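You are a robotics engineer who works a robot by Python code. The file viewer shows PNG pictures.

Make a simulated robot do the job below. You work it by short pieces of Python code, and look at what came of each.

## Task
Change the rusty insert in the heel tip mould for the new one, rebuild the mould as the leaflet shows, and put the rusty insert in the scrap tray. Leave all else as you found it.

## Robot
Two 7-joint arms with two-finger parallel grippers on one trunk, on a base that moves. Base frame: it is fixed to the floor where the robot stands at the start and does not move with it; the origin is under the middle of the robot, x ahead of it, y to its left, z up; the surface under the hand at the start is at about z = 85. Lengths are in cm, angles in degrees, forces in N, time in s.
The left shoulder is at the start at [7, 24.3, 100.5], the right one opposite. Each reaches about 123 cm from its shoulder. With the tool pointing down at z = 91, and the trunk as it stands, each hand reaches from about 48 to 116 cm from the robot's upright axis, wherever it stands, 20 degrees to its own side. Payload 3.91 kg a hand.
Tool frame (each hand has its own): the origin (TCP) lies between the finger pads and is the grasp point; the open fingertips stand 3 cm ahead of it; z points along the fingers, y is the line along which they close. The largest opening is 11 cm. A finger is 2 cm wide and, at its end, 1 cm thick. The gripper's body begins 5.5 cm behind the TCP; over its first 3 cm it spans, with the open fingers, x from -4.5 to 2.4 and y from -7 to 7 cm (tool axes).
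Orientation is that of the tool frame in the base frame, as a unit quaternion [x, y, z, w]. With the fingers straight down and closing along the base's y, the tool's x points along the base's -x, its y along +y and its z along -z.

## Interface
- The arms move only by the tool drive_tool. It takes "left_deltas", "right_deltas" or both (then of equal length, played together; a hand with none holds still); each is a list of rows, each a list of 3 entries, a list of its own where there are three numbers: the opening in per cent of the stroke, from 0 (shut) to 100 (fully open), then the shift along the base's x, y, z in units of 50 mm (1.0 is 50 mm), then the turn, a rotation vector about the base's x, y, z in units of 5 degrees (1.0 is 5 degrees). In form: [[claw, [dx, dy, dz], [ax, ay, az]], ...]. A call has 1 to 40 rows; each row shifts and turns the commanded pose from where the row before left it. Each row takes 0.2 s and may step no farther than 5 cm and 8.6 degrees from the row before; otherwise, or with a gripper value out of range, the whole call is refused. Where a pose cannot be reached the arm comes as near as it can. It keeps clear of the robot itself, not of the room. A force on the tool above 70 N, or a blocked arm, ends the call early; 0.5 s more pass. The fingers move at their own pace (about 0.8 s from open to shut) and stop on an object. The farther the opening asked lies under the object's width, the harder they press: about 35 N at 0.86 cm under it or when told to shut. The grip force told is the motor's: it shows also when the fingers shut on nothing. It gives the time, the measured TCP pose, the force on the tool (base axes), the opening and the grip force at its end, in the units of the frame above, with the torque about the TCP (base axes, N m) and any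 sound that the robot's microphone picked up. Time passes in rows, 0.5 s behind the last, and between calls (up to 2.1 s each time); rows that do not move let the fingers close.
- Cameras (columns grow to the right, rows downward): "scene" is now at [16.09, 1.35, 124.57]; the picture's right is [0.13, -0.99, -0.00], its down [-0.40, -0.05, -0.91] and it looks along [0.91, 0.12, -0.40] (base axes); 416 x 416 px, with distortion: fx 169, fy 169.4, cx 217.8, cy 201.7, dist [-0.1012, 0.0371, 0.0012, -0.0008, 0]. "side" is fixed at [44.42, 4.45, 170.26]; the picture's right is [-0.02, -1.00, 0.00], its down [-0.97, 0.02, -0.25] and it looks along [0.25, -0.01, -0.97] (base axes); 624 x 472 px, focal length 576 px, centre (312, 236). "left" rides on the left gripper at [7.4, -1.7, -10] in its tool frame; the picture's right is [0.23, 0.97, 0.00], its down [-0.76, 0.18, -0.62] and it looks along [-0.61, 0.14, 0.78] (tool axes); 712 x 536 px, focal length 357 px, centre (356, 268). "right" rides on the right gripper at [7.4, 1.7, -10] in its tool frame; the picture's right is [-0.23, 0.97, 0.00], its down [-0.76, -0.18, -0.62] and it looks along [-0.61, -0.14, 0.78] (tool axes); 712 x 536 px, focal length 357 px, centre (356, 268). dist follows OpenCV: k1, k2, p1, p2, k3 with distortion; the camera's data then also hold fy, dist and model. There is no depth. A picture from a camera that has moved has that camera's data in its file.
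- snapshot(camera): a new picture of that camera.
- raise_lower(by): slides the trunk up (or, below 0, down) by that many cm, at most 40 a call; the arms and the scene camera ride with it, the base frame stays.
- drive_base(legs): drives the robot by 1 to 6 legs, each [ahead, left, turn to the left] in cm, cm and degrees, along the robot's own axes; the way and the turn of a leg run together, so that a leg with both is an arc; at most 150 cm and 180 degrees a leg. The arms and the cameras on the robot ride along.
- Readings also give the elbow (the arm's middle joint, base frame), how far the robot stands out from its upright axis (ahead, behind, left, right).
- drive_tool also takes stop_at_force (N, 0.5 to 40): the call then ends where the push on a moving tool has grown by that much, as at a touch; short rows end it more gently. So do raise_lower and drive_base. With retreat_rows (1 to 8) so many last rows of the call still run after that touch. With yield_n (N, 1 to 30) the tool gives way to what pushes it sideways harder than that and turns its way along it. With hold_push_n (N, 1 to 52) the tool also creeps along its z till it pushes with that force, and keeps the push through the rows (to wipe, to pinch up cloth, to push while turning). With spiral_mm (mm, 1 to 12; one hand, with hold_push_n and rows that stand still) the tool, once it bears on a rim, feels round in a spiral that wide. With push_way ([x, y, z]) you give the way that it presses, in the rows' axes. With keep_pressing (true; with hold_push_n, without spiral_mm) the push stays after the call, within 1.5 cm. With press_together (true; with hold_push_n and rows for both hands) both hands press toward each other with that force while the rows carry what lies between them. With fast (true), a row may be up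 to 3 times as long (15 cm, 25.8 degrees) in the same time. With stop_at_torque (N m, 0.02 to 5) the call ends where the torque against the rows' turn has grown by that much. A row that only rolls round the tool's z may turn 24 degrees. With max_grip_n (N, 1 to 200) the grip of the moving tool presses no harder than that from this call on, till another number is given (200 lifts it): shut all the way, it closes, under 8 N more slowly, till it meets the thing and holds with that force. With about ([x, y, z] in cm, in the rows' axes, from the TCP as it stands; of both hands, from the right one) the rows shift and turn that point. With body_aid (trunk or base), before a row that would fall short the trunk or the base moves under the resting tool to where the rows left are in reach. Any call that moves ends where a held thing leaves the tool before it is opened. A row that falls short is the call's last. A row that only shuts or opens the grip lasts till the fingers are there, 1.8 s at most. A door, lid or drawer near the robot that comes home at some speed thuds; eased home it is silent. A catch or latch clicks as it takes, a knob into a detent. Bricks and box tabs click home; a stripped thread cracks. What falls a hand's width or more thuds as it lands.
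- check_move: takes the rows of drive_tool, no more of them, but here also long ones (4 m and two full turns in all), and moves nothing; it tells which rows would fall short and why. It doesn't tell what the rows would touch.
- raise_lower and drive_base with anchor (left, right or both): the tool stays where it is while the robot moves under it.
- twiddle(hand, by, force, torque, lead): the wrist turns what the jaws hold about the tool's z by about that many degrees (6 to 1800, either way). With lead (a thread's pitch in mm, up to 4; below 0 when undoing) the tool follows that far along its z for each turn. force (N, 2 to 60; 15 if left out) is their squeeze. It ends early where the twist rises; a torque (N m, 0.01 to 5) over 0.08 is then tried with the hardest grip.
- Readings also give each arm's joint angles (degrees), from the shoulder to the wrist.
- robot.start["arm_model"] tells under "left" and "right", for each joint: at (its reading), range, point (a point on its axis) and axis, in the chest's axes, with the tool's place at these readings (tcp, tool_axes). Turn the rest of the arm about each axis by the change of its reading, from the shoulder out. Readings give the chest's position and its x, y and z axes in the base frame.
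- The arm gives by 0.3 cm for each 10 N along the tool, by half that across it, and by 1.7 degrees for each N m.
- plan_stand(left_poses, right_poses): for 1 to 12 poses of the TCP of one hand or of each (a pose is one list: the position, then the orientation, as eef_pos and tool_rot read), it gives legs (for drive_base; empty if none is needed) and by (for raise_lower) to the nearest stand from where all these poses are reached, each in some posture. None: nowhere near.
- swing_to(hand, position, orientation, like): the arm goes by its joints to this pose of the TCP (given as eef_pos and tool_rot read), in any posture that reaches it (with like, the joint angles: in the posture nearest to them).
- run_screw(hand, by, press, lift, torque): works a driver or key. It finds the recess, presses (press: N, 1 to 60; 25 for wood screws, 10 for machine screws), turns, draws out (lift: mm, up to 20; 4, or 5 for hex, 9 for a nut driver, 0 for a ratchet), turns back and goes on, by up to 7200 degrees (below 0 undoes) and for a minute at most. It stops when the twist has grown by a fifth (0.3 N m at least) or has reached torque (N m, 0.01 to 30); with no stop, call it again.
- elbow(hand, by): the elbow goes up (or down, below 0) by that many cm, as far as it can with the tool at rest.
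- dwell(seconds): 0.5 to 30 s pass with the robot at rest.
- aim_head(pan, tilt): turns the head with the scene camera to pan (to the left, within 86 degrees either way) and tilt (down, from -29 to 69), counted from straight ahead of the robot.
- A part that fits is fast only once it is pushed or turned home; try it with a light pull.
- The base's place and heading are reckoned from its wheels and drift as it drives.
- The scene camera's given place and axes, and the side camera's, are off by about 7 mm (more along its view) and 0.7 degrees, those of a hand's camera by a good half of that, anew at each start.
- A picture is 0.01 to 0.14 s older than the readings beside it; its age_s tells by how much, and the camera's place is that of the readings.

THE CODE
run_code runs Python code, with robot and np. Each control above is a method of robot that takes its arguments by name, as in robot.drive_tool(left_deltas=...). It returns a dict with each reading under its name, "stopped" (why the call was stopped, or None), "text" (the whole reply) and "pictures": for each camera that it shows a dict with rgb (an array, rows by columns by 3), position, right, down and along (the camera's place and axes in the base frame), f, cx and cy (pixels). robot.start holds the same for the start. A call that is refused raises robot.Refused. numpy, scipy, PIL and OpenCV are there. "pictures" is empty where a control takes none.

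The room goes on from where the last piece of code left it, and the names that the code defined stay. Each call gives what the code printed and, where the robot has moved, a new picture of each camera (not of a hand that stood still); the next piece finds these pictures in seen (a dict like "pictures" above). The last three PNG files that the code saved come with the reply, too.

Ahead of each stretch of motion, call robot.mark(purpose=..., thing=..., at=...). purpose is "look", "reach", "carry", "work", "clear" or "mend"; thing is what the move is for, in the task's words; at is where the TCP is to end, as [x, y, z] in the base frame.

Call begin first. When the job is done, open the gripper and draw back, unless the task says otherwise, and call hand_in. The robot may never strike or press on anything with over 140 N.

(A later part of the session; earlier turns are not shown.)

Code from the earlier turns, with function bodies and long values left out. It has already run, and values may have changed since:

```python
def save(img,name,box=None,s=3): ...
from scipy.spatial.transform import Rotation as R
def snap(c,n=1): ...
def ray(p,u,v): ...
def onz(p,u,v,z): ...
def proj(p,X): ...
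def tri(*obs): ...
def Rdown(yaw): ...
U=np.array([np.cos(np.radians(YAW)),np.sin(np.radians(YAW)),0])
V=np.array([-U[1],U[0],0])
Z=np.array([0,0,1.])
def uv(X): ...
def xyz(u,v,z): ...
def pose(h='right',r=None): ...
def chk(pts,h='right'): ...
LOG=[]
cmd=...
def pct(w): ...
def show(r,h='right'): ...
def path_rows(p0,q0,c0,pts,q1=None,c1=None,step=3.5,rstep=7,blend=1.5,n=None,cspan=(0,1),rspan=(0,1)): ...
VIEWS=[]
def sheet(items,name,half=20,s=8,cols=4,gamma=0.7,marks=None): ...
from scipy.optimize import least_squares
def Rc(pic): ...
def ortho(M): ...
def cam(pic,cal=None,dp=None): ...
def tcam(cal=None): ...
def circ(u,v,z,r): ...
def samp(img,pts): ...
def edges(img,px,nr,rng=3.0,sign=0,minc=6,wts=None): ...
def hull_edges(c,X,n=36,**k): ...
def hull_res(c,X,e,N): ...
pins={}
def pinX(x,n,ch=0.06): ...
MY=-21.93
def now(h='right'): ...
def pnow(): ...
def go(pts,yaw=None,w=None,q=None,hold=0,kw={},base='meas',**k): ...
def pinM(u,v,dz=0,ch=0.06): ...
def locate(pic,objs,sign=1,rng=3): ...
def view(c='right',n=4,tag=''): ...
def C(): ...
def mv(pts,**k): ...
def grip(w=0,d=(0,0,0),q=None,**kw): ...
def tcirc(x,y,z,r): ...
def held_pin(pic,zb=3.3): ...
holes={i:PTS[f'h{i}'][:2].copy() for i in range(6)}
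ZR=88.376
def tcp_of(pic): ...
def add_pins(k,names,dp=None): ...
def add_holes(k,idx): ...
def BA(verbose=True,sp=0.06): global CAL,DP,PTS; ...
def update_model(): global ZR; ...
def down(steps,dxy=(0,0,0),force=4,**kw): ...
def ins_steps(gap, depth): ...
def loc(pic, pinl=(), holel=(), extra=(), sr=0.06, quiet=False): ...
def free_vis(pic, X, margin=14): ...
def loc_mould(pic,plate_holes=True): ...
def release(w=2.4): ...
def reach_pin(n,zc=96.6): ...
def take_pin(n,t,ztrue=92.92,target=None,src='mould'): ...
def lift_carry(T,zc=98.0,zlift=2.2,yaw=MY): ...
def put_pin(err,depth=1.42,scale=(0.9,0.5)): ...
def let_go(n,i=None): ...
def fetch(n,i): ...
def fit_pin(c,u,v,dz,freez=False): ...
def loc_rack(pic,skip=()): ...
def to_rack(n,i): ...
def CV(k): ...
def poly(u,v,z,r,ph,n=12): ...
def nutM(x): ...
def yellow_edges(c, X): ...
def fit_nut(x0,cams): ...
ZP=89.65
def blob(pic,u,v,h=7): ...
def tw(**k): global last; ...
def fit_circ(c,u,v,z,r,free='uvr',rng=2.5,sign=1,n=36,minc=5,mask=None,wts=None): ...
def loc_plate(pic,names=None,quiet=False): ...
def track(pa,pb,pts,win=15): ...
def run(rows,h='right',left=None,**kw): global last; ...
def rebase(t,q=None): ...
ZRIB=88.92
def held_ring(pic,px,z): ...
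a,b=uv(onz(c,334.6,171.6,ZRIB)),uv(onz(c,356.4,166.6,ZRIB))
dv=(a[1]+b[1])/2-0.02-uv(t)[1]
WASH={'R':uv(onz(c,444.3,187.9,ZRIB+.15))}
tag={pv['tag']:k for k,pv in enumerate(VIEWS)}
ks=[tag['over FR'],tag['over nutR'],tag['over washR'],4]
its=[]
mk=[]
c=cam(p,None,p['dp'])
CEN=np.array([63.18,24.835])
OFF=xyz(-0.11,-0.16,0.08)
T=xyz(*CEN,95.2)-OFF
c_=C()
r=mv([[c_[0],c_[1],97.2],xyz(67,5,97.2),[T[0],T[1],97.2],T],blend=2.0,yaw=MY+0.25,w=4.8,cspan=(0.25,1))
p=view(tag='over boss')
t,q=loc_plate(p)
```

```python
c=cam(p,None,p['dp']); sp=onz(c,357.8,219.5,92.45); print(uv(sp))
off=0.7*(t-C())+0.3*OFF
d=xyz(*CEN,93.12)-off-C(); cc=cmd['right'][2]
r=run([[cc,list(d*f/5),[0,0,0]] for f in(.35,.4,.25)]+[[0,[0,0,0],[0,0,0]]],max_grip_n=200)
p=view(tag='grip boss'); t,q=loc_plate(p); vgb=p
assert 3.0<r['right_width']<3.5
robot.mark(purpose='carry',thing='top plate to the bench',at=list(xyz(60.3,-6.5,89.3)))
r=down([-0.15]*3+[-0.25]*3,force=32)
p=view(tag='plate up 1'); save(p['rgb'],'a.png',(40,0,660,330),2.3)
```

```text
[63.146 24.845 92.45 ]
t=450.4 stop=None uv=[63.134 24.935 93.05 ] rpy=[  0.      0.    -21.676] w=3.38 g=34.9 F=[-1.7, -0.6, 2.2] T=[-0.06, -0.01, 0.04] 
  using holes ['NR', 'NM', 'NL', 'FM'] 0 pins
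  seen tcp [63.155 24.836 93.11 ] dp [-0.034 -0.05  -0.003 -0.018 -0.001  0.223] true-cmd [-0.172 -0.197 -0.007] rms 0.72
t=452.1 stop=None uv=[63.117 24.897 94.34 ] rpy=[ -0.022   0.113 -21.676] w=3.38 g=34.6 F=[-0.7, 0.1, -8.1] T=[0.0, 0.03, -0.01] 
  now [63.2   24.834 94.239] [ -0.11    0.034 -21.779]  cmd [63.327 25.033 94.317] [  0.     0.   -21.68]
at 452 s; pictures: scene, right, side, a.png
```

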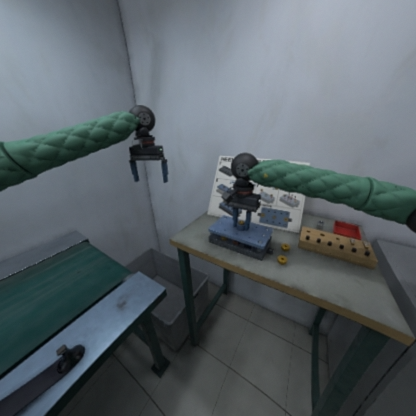

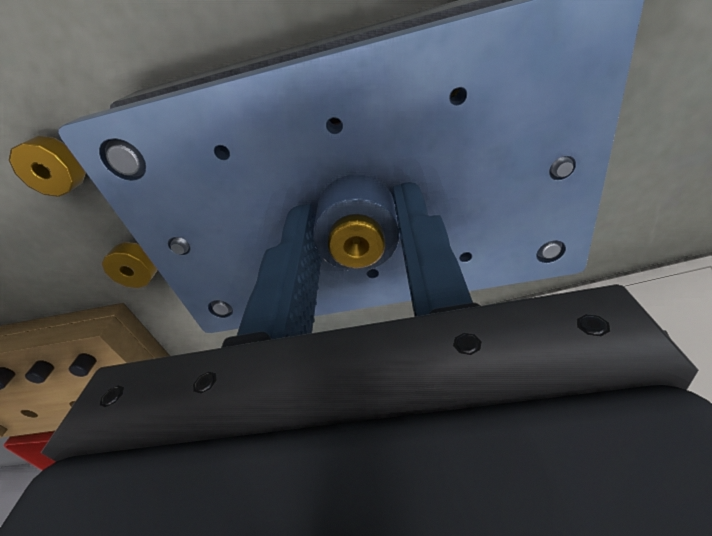

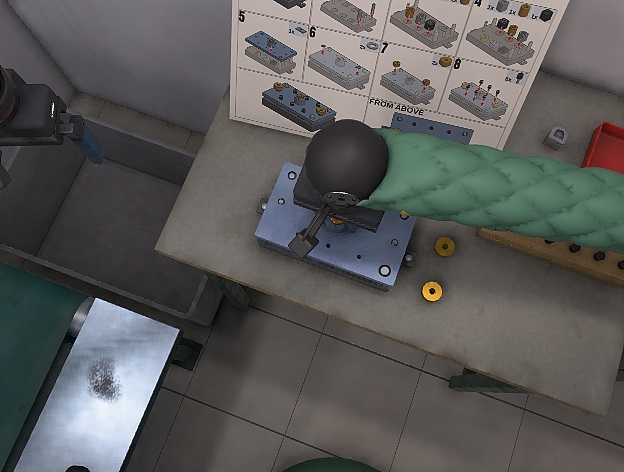

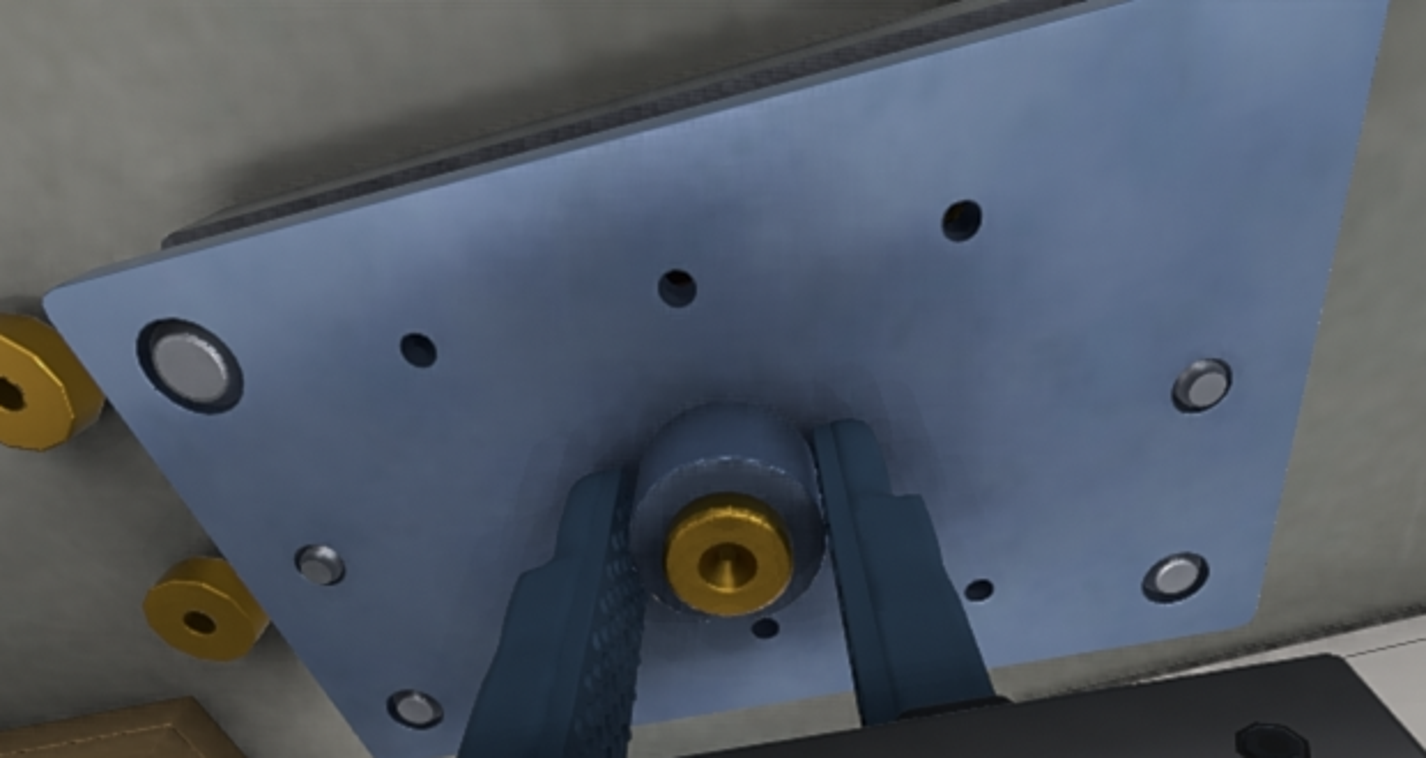

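```python
r=down([-0.35]*4,force=12)
assert not r['stopped']
p=view(tag='plate up 2'); vpu=p
PL=np.array([60.6,-6.3])
T=xyz(*PL,90.2)-OFF; c_=C()
r=mv([[c_[0],c_[1],97.6],[T[0],T[1],97.6],T],blend=2.0,step=3.0)
p=view(tag='plate over bench'); save(p['rgb'],'a.png',None,1.5)
S1=snap('side',8); save(S1['rgb'],'b.png',(245,150,435,300),7)
```

```text
t=453.4 stop=None uv=[63.1   25.105 95.8  ] rpy=[ -0.113  -0.022 -21.676] w=3.38 g=35.1 F=[0.7, 0.9, -8.9] T=[0.0, 0.02, 0.0] 
  now [63.152 24.817 95.666] [ -0.216   0.006 -21.765]  cmd [63.327 25.033 95.717] [  0.     0.   -21.68]
t=458.2 stop=None uv=[60.484 -6.424 90.06 ] rpy=[ -0.022   0.113 -21.676] w=3.38 g=35.2 F=[-0.7, -0.6, -8.3] T=[-0.02, -0.02, -0.04] 
  now [60.596 -6.359 90.092] [ -0.038   0.073 -21.839]  cmd [60.71 -6.14 90.12] [  0.     0.   -21.68]
at 458 s; pictures: scene, right, side, a.png, b.png
```

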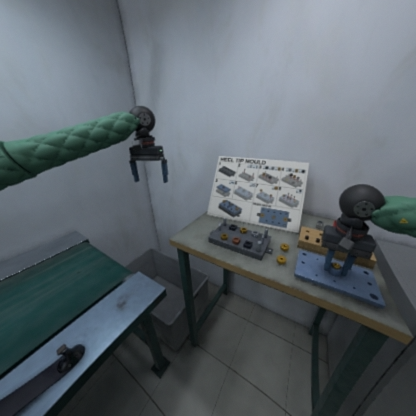

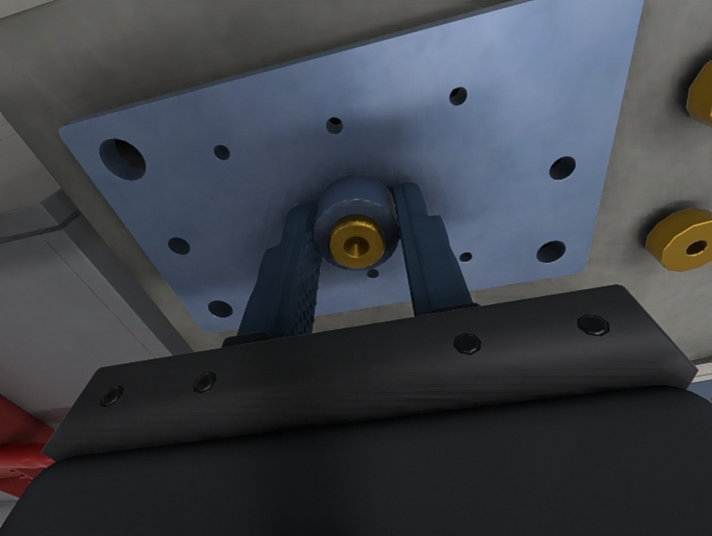

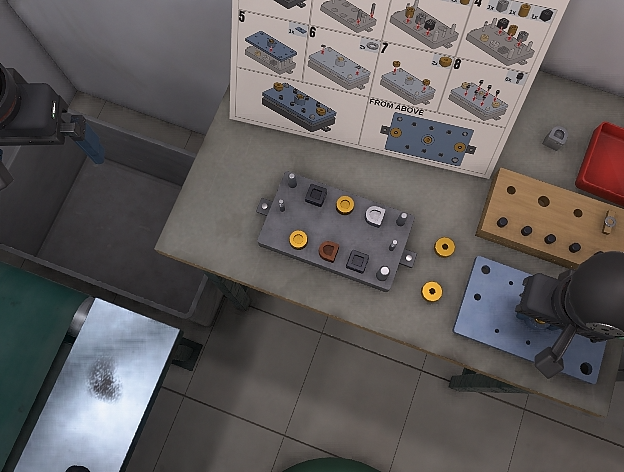

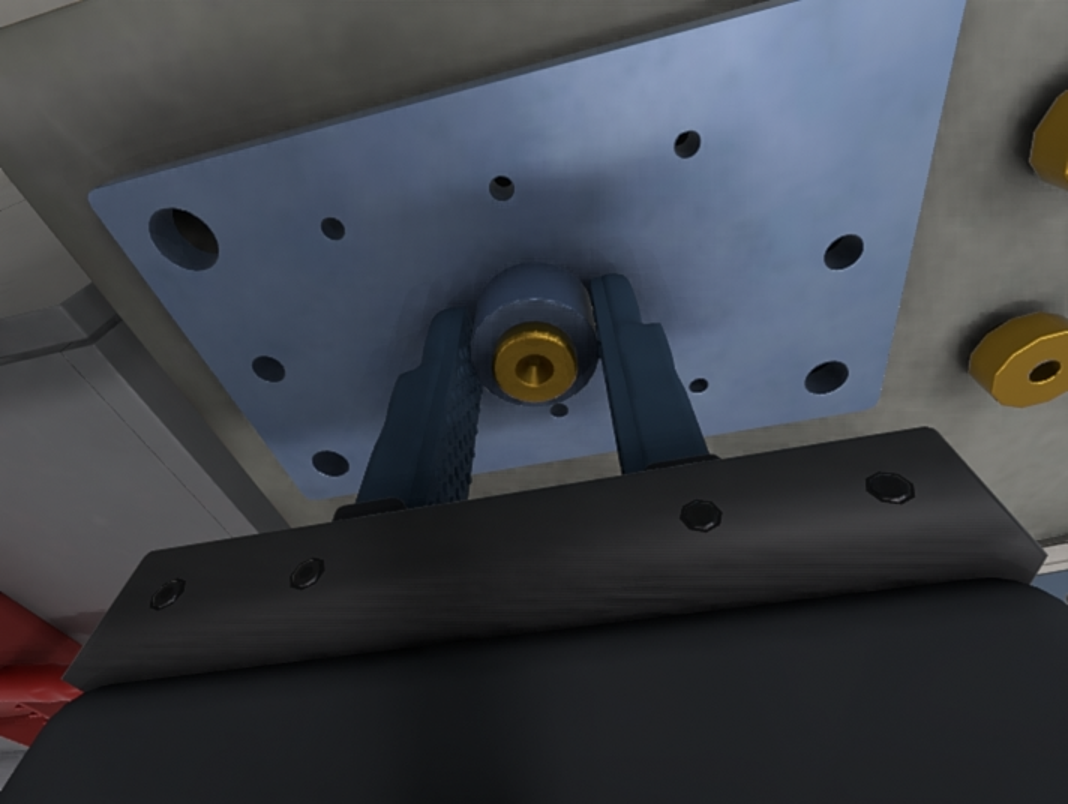

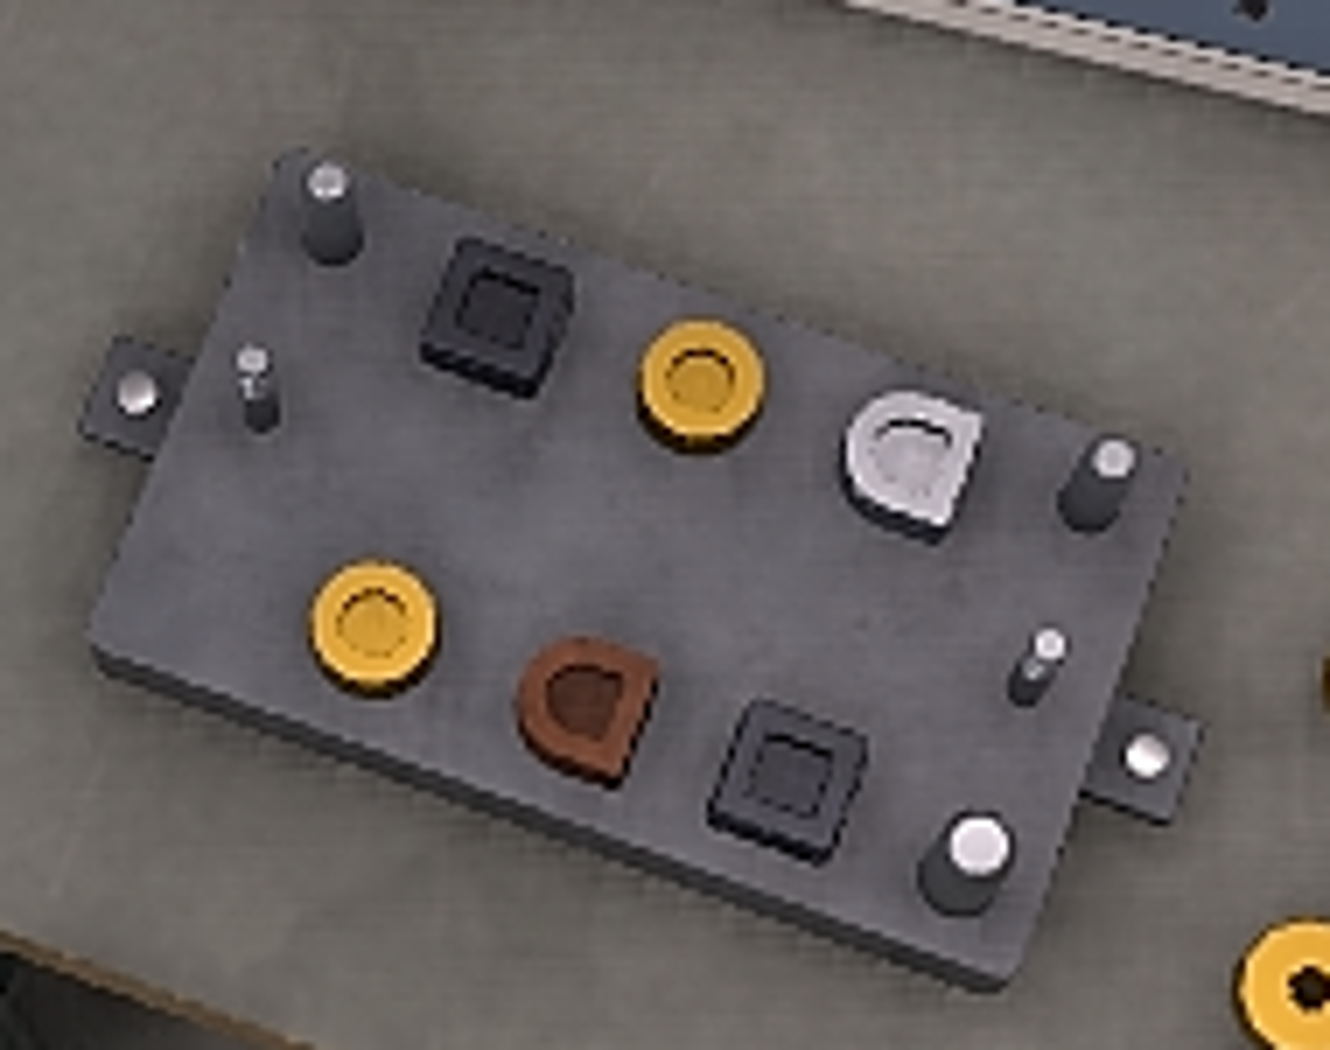

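```python
r=down([0.3,0.2]+[0.12]*8,force=7)
assert r['stopped']
vpl=view(tag='plate down'); CPL=C()
print(r['right_joint angles'])
chk([(xyz(60.6,-6.3,97),MY),(xyz(59.5,24.9,96),68.07),(xyz(59.5,24.9,90.7),68.07),(xyz(59.5,24.9,97),68.07),(xyz(89,-12,97),MY),(xyz(89,-12,90),MY),(xyz(89,-3,97),MY),(xyz(89,-3,89.5),MY),(xyz(89,-3,97),MY),(xyz(59.5,24.9,96),68.07),(xyz(59.5,24.9,90.7),75)])
save(S1['rgb'],'a.png',(370,0,560,70),7)
```

```text
t=459.9 stop=stopped in row 6 (right hand): the force on the tool changed by as much as was asked; the commanded pose now lies on the row's line, as far along as the tool got uv=[60.55 -6.29 89.5 ] rpy=[ -0.022   0.113 -21.676] w=3.38 g=35.0 F=[0.0, -0.1, -8.4] T=[-0.02, -0.03, 0.02] 
  now [60.538 -6.463 89.613] [  0.044   0.047 -21.724]  cmd [60.71  -6.14  89.475] [  0.     0.   -21.68]
[91.4, 66.8, -79.9, 134.6, -82.0, 97.6, -89.8]
every row is in reach
at 460 s; pictures: scene, right, side, a.png
```

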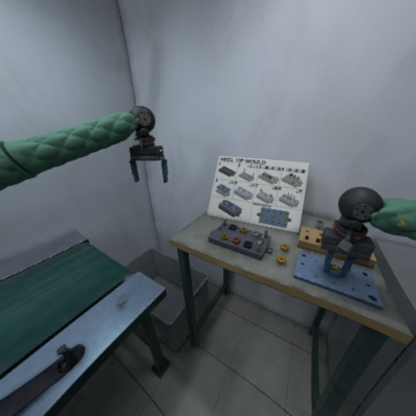

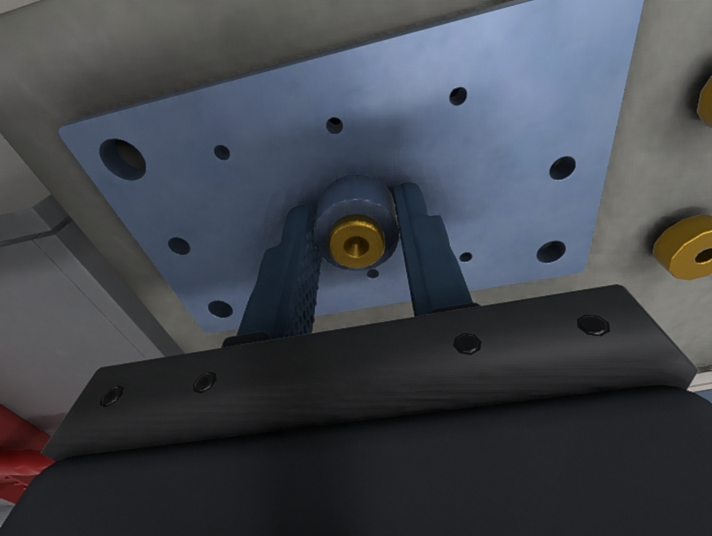

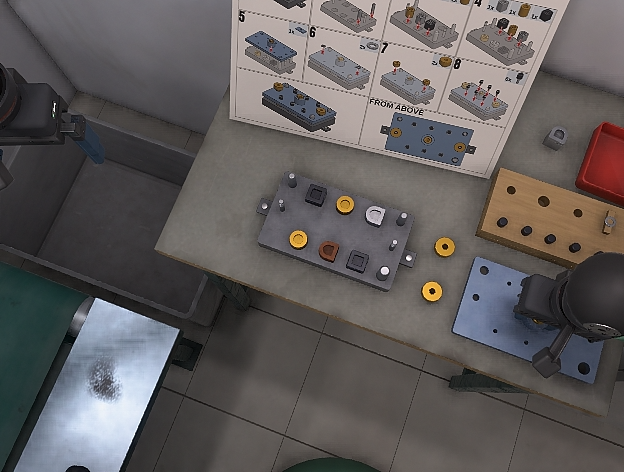

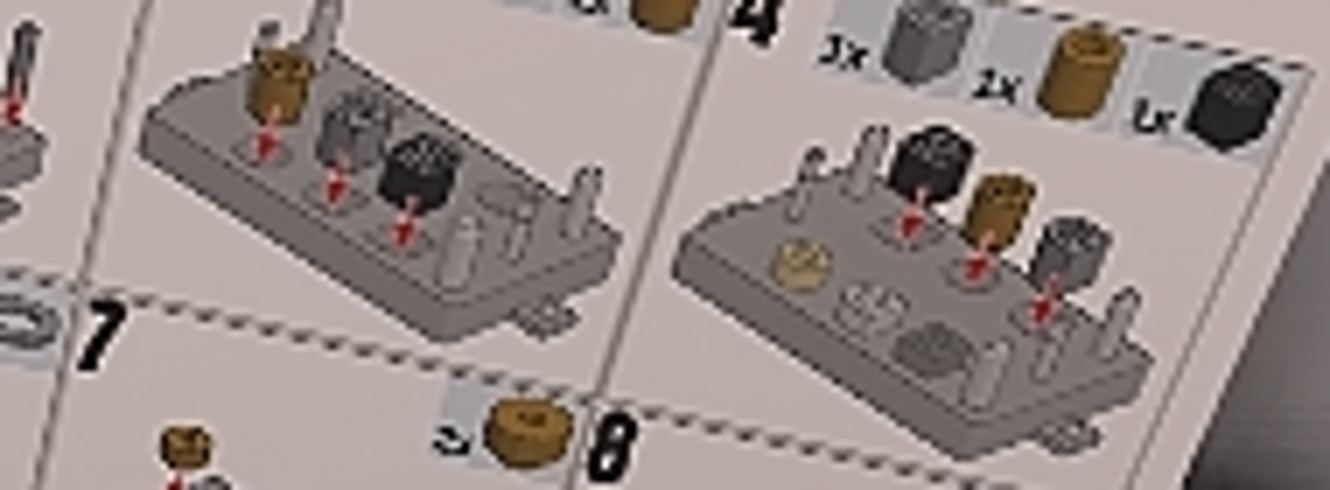

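```python
robot.mark(purpose='clear',thing='top plate on the bench',at=list(C()+Z*4))
r=run([[0,[0,0,-0.1/5],[0,0,0]],[pct(4.8),[0,0,0],[0,0,0]]]); CPL=C()
vpl2=view(tag='plate released')
YI=MY+90
T=xyz(59.49,24.88,93.3)-OFF
robot.mark(purpose='reach',thing='rusty insert',at=list(xyz(59.49,24.88,90.9)))
c_=C(); r=mv([[c_[0],c_[1],96.3],[T[0],T[1],96.3],T],blend=2.0,yaw=YI,w=4.0,cspan=(0.3,1),rspan=(0.15,0.9))
print(r['right_joint angles'],r['right_elbow'])
p=view(tag='over rusty'); save(p['rgb'],'a.png',(120,0,600,340),3)
```

```text
t=460.7 stop=None uv=[60.662 -6.247 89.39 ] rpy=[  0.022  -0.113 -21.788] w=4.78 g=0.1 F=[0.0, 0.0, 0.2] T=[0.01, 0.03, -0.04] 
t=466.5 stop=None uv=[59.401 24.869 93.25 ] rpy=[ 0.286  0.222 67.571] w=3.94 g=0.1 F=[0.2, 0.1, -0.4] T=[-0.02, 0.02, 0.02] 
  now [59.452 24.945 93.224] [ 0.154  0.09  67.554]  cmd [59.6  25.04 93.22] [ 0.    0.   68.07]
[92.2, 29.0, -78.4, 113.8, -83.4, 100.6, -162.0] [56.04, -47.21, 103.15]
at 467 s; pictures: scene, right, side, a.png
```

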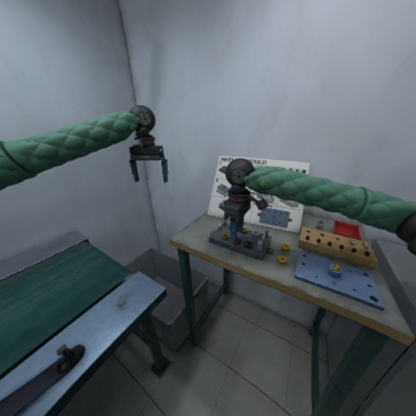

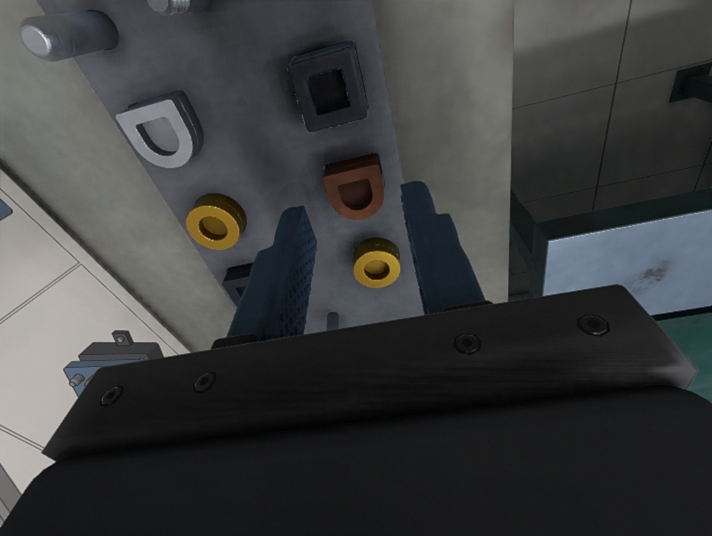

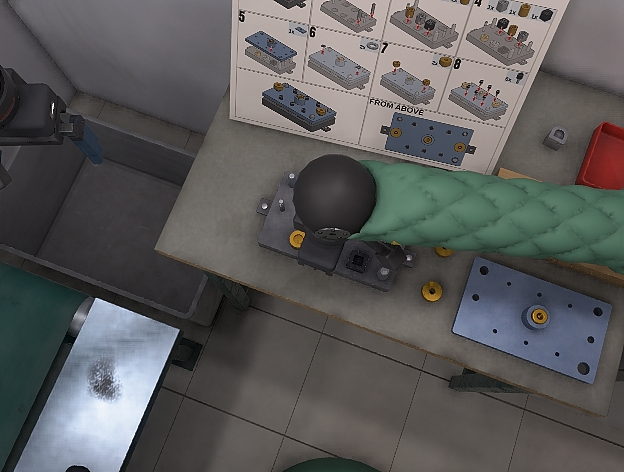

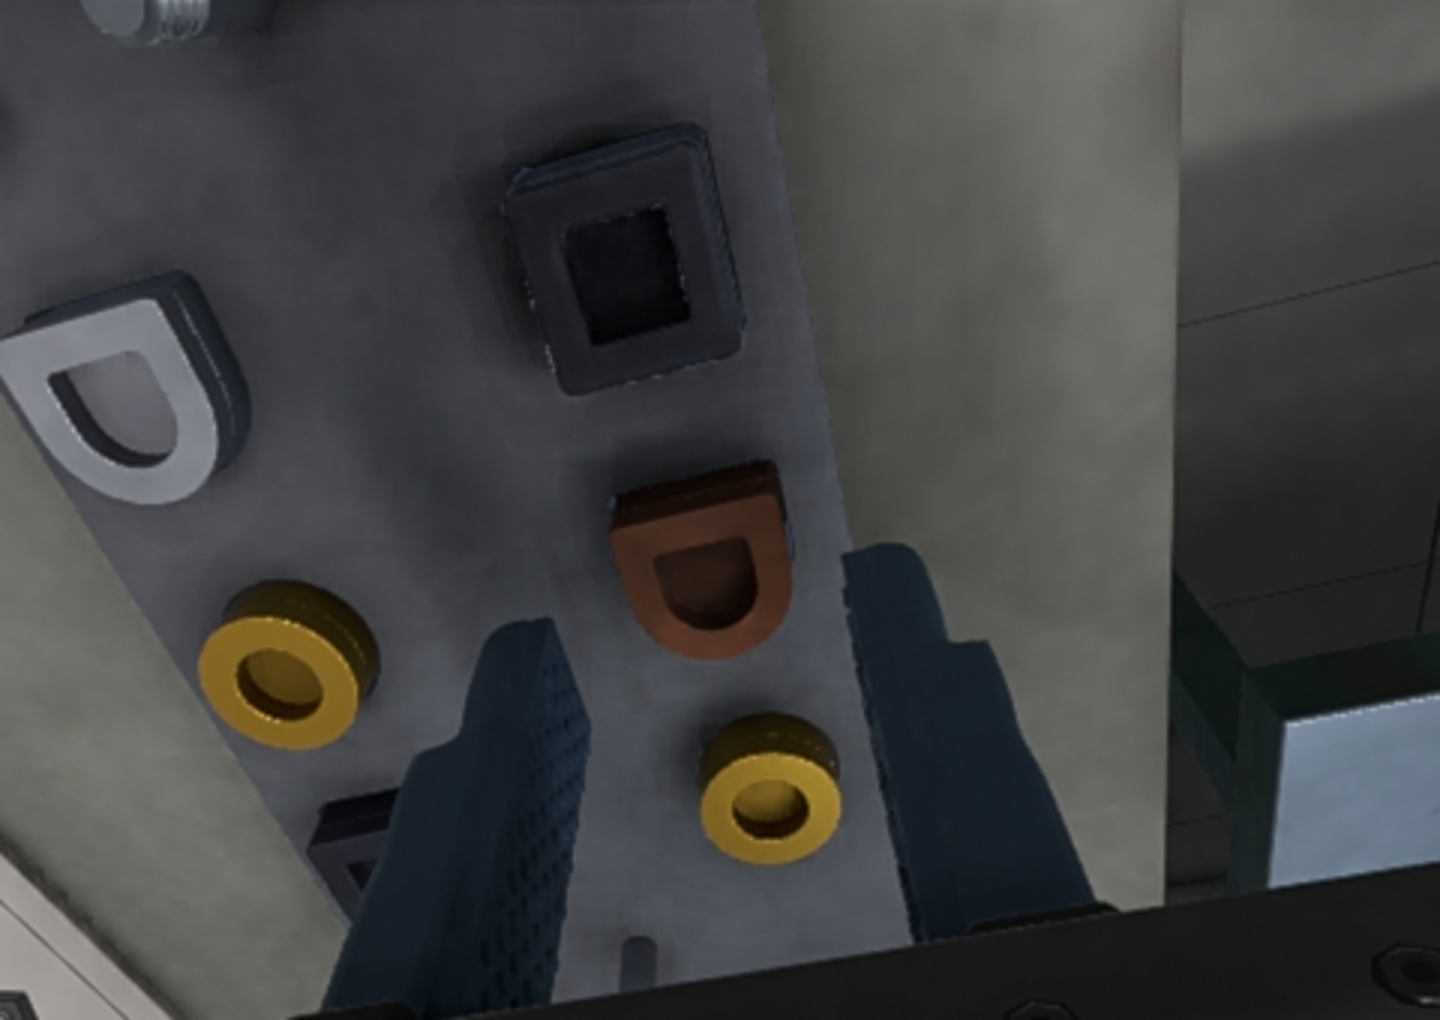

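```python
def dshape(a,b,cr=0.1,n=40):
    # local 2D: round end toward +y, flat at y=-b
    t=np.linspace(0,np.pi,n); pts=[np.stack([a*np.cos(t),a*np.sin(t)],1)]
    for sx,t0 in((-1,np.pi),(1,1.5*np.pi)):
        t=np.linspace(t0,t0+np.pi/2,5); pts.append(np.stack([sx*(a-cr)+cr*np.cos(t),-(b-cr)+cr*np.sin(t)],1))
    return np.concatenate(pts)
def Dw(u,v,z,a,b,ang):
    P_=dshape(a,b); c_,s_=np.cos(np.radians(ang)),np.sin(np.radians(ang))
    uu=u+c_*P_[:,0]-s_*P_[:,1]; vv=v+s_*P_[:,0]+c_*P_[:,1]
    return uu[:,None]*U+vv[:,None]*V+z*Z
def outline_edges(c,X,rng=3,sign=-1,wts=None,minc=5,ds=2.5,mask=None):
    # edge points along the closed outline X (ordered 3D points)
    P2=proj(c,X); Pc=np.r_[P2,P2[:1]]; s=np.r_[0,np.cumsum(np.linalg.norm(np.diff(Pc,axis=0),axis=1))]
    ss=np.arange(0,s[-1],ds); f=lambda s_:np.stack([np.interp(s_%s[-1],s,Pc[:,k]) for k in range(2)],1)
    px=f(ss); tg=f(ss+1)-f(ss-1); tg/=np.linalg.norm(tg,axis=1)[:,None]; N=np.stack([tg[:,1],-tg[:,0]],1)
    if ((px-P2.mean(0))*N).sum()<0: N=-N
    e,ok=edges(c['rgb'],px,N,rng=rng,sign=sign,wts=wts,minc=minc)
    if mask is not None: ok&=mask(px,N)
    return e[ok]
def outline_res(c,X,e):
    P2=proj(c,X); A=P2; B=np.roll(P2,-1,0); D=B-A; L2=(D*D).sum(1)+1e-12
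    t=np.clip(((e[:,None]-A)*D).sum(2)/L2,0,1); Q=A+t[...,None]*D; dist=np.linalg.norm(e[:,None]-Q,axis=2); j=dist.argmin(1); i=np.arange(len(e))
    sg=np.sign(((e-Q[i,j])*(Q[i,j]-P2.mean(0))).sum(1)); return sg*dist[i,j]
def fit_models(pic,x0,models,prior,iters=5,rng0=5):
    # models(x)-> list of (X,kwargs); x[:6] is the view's pose correction
    x=np.array(x0,float)
    for it in range(iters):
        c=cam(pic,None,x[:6]); E=[outline_edges(c,X,rng=rng0 if it<2 else 2.2,**k) for X,k in models(x)]
        def f(x):
            c=cam(pic,None,x[:6]); return np.concatenate([outline_res(c,X,e)/.4 for (X,k),e in zip(models(x),E)]+[prior(x)])
        s=least_squares(f,x,loss='soft_l1'); x=s.x
    return x,.4*np.sqrt(np.mean(s.fun**2)),E
WY=(-.6,-.4,.2); WR=(-1,0,.3)
def models(x):
    z,a,b,rb=x[6:10]
    return [(Dw(*(pins['FR']+x[10:12]),z,a,b,x[12]),dict(sign=-1)),(Dw(*(pins['NM']+x[13:15]),z,a,b,x[15]),dict(wts=WR)),
            (circ(*(pins['FM']+x[16:18]),z,rb),dict(wts=WY)),(circ(*(pins['NL']+x[18:20]),z,rb),dict(wts=WY))]
prior=lambda x:np.r_[x[:3]/.07,x[3:6]/.02,x[10:12]/.02,x[13:15]/.02,x[16:20]/.02]
x,rms,E=fit_models(p,np.r_[np.zeros(6),88.7,1.3,1.3,1.3,0,0,-.6,0,0,-.6,0,0,0,0],models,prior,rng0=6)
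print(x[:6],x[6:10],x[10:],rms); p['dp']=x[:6]; t=tcp_of(p)[0]+x[:3]; print(uv(t),uv(t-C())); XI=x
c=cam(p,None,x[:6])
sheet([(p,*proj(c,X).mean(0),i) for i,(X,k) in enumerate(models(x))],'a.png',half=48,s=6,cols=2,marks=[proj(c,X) for X,k in models(x)])
print('base top: flat side foot',[uv(onz(c,352,158,z)) for z in(87.3,87.5,87.7)],[uv(onz(c,220,193.5,z)) for z in(87.3,87.5,87.7)])
```

```text
[ 0.075 -0.075  0.     0.006  0.007 -0.004] [88.436  1.3    1.28   1.287] [ 0.016  0.014 -0.535 -0.012 -0.011 -0.312 -0.002  0.008 -0.005 -0.007] 0.34791790149517626
[59.525 24.864 93.237] [-0.075 -0.176  0.017]
base top: flat side foot [array([59.354, 23.475, 87.3  ]), array([59.334, 23.401, 87.5  ]), array([59.313, 23.327, 87.7  ])] [array([66.221, 23.573, 87.3  ]), array([66.116, 23.498, 87.5  ]), array([66.012, 23.423, 87.7  ])]
at 467 s; pictures: a.png
```

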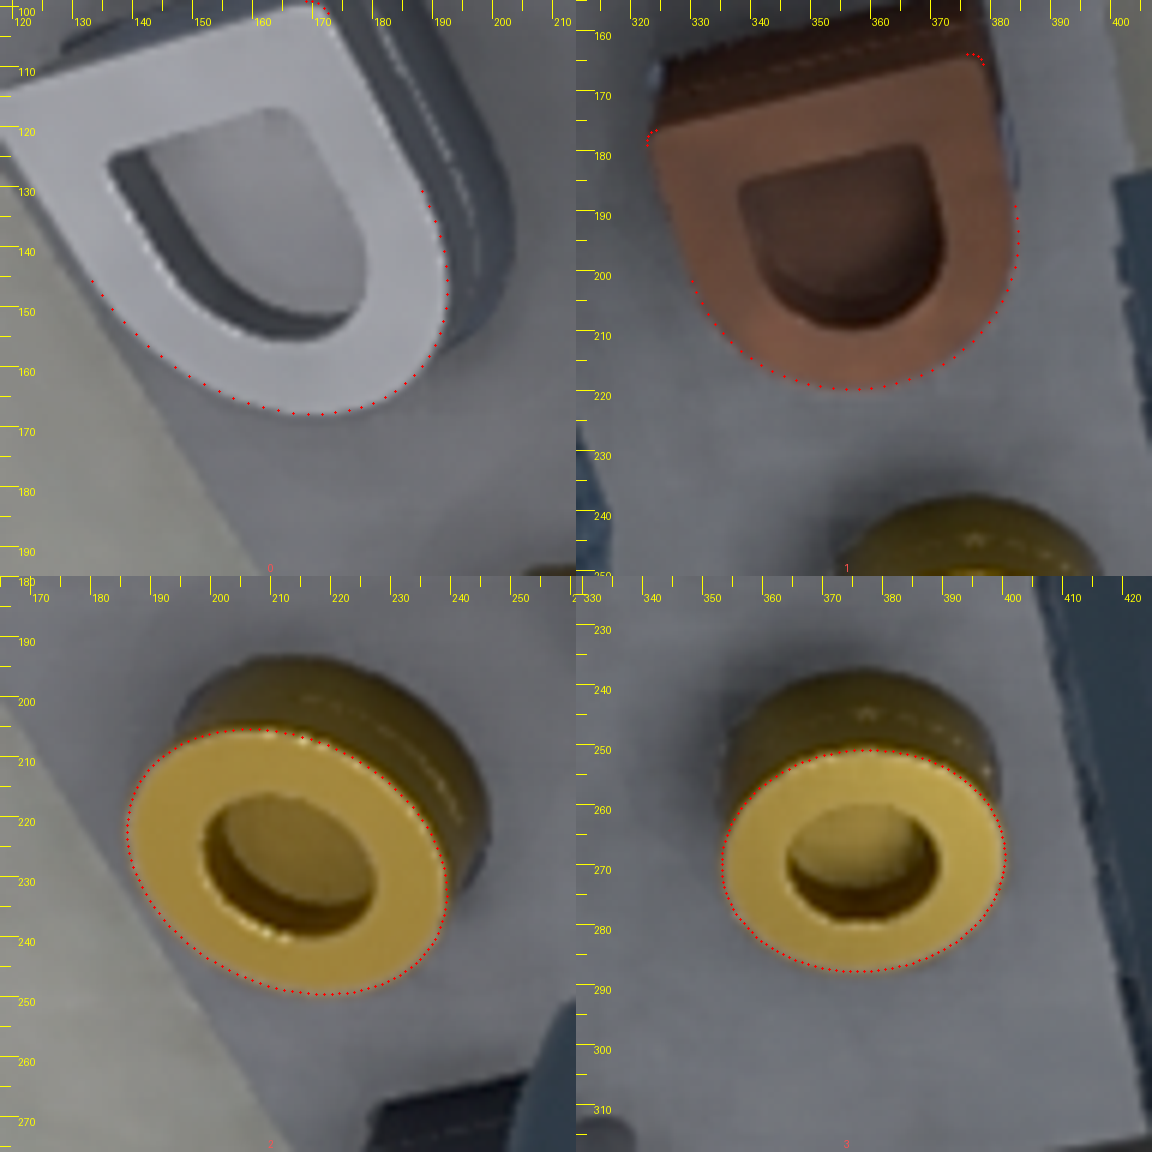

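```python
vru=p; ZI=88.44
off=0.7*(t-C())+0.3*OFF
d=xyz(59.475,24.80,90.6)-off-C(); cc=cmd['right'][2]
rv=[0,0,0.3/5/3]
r=run([[cc,list(d*f/5),rv] for f in(.35,.4,.25)]+[[0,[0,0,0],[0,0,0]]],max_grip_n=25)
p=view(tag='grip rusty'); vgr=p
assert 2.3<r['right_width']<2.8
robot.mark(purpose='carry',thing='rusty insert to the scrap tray',at=list(xyz(89,-13,90.5)))
r=down([-0.15]*2+[-0.3]*3+[-0.5]*4,force=15)
p=view(tag='rusty up'); save(p['rgb'],'a.png',(120,0,600,340),3)
# side camera from known points
S2=snap('side',8)
sc=dict(S2); 
pl=[(xyz(*pins[n],ZP),px) for n,px in dict(NL=(298,237),NM=(328.5,248),NR=(359,259),FL=(316,191),FM=(345.5,201.5),FR=(375.5,212)).items()]
ref=[v_ for v_ in LOG if False]
known=[(xyz(58.75,16.28,90.76),(384.8,270.8)),(xyz(63.08,16.22,91.1),(394.7,242)),(xyz(63.27,33.42,91.1),(281.2,201.3)),(xyz(*pins['NL'],ZI),(298.4,239.2)),(xyz(*pins['FM'],ZI),(345.2,204.2))]
known+=[(xyz(*holes[i],ZR+.6),blob(S2,*px,7)) for i,px in enumerate([(502,222.5),(527,230.5),(550.5,239),(575,247.5)])]
def sidec(x):
    Rm=R.from_rotvec(x[3:],degrees=True).as_matrix()@Rc(S2)
    return dict(position=S2['position']+x[:3],right=Rm[:,0],down=Rm[:,1],along=Rm[:,2],f=S2['f'],cx=S2['cx'],cy=S2['cy'],rgb=S2['rgb'])
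s=least_squares(lambda x:np.r_[np.ravel([proj(sidec(x),X)-px for X,px in known])/.3,x[:3]/.9,x[3:]/.7],np.zeros(6),loss='soft_l1'); print(s.x,s.fun[:-6]*.3); SC=sidec(s.x)
tag={pv['tag']:k for k,pv in enumerate(VIEWS)}
save(S2['rgb'],'b.png',(530,110,624,210),10)
sheet([(VIEWS[tag['over ribB']],520,265,'B'),(VIEWS[tag['over ribB']],605,285,'B'),(VIEWS[tag['rel ribB']],420,280,'B2'),(VIEWS[0],270,330,0)],'c.png',half=45,s=6,cols=2)
```

```text
t=468.7 stop=None uv=[59.607 24.81  90.57 ] rpy=[ 0.031 -0.159 68.079] w=2.57 g=20.8 F=[0.0, -0.1, 0.8] T=[0.06, 0.05, 0.02] 
t=470.9 stop=None uv=[59.453 24.792 93.74 ] rpy=[ 0.031 -0.159 68.079] w=2.57 g=21.6 F=[-0.3, -0.6, -1.1] T=[0.03, -0.02, 0.03] 
  now [59.314 24.748 93.702] [-0.062 -0.005 68.03 ]  cmd [59.561 24.971 93.764] [ 0.    0.   68.37]
[ 0.339  0.094 -0.418 -0.187 -0.458 -0.311] [-0.209 -0.034  0.086  0.131  0.085  0.119  0.011 -0.431 -0.154  0.043  2.853  2.755 -1.582 -2.506  3.479  5.644 -0.204 -2.554]
at 471 s; pictures: scene, right, side, a.png, b.png, c.png
```

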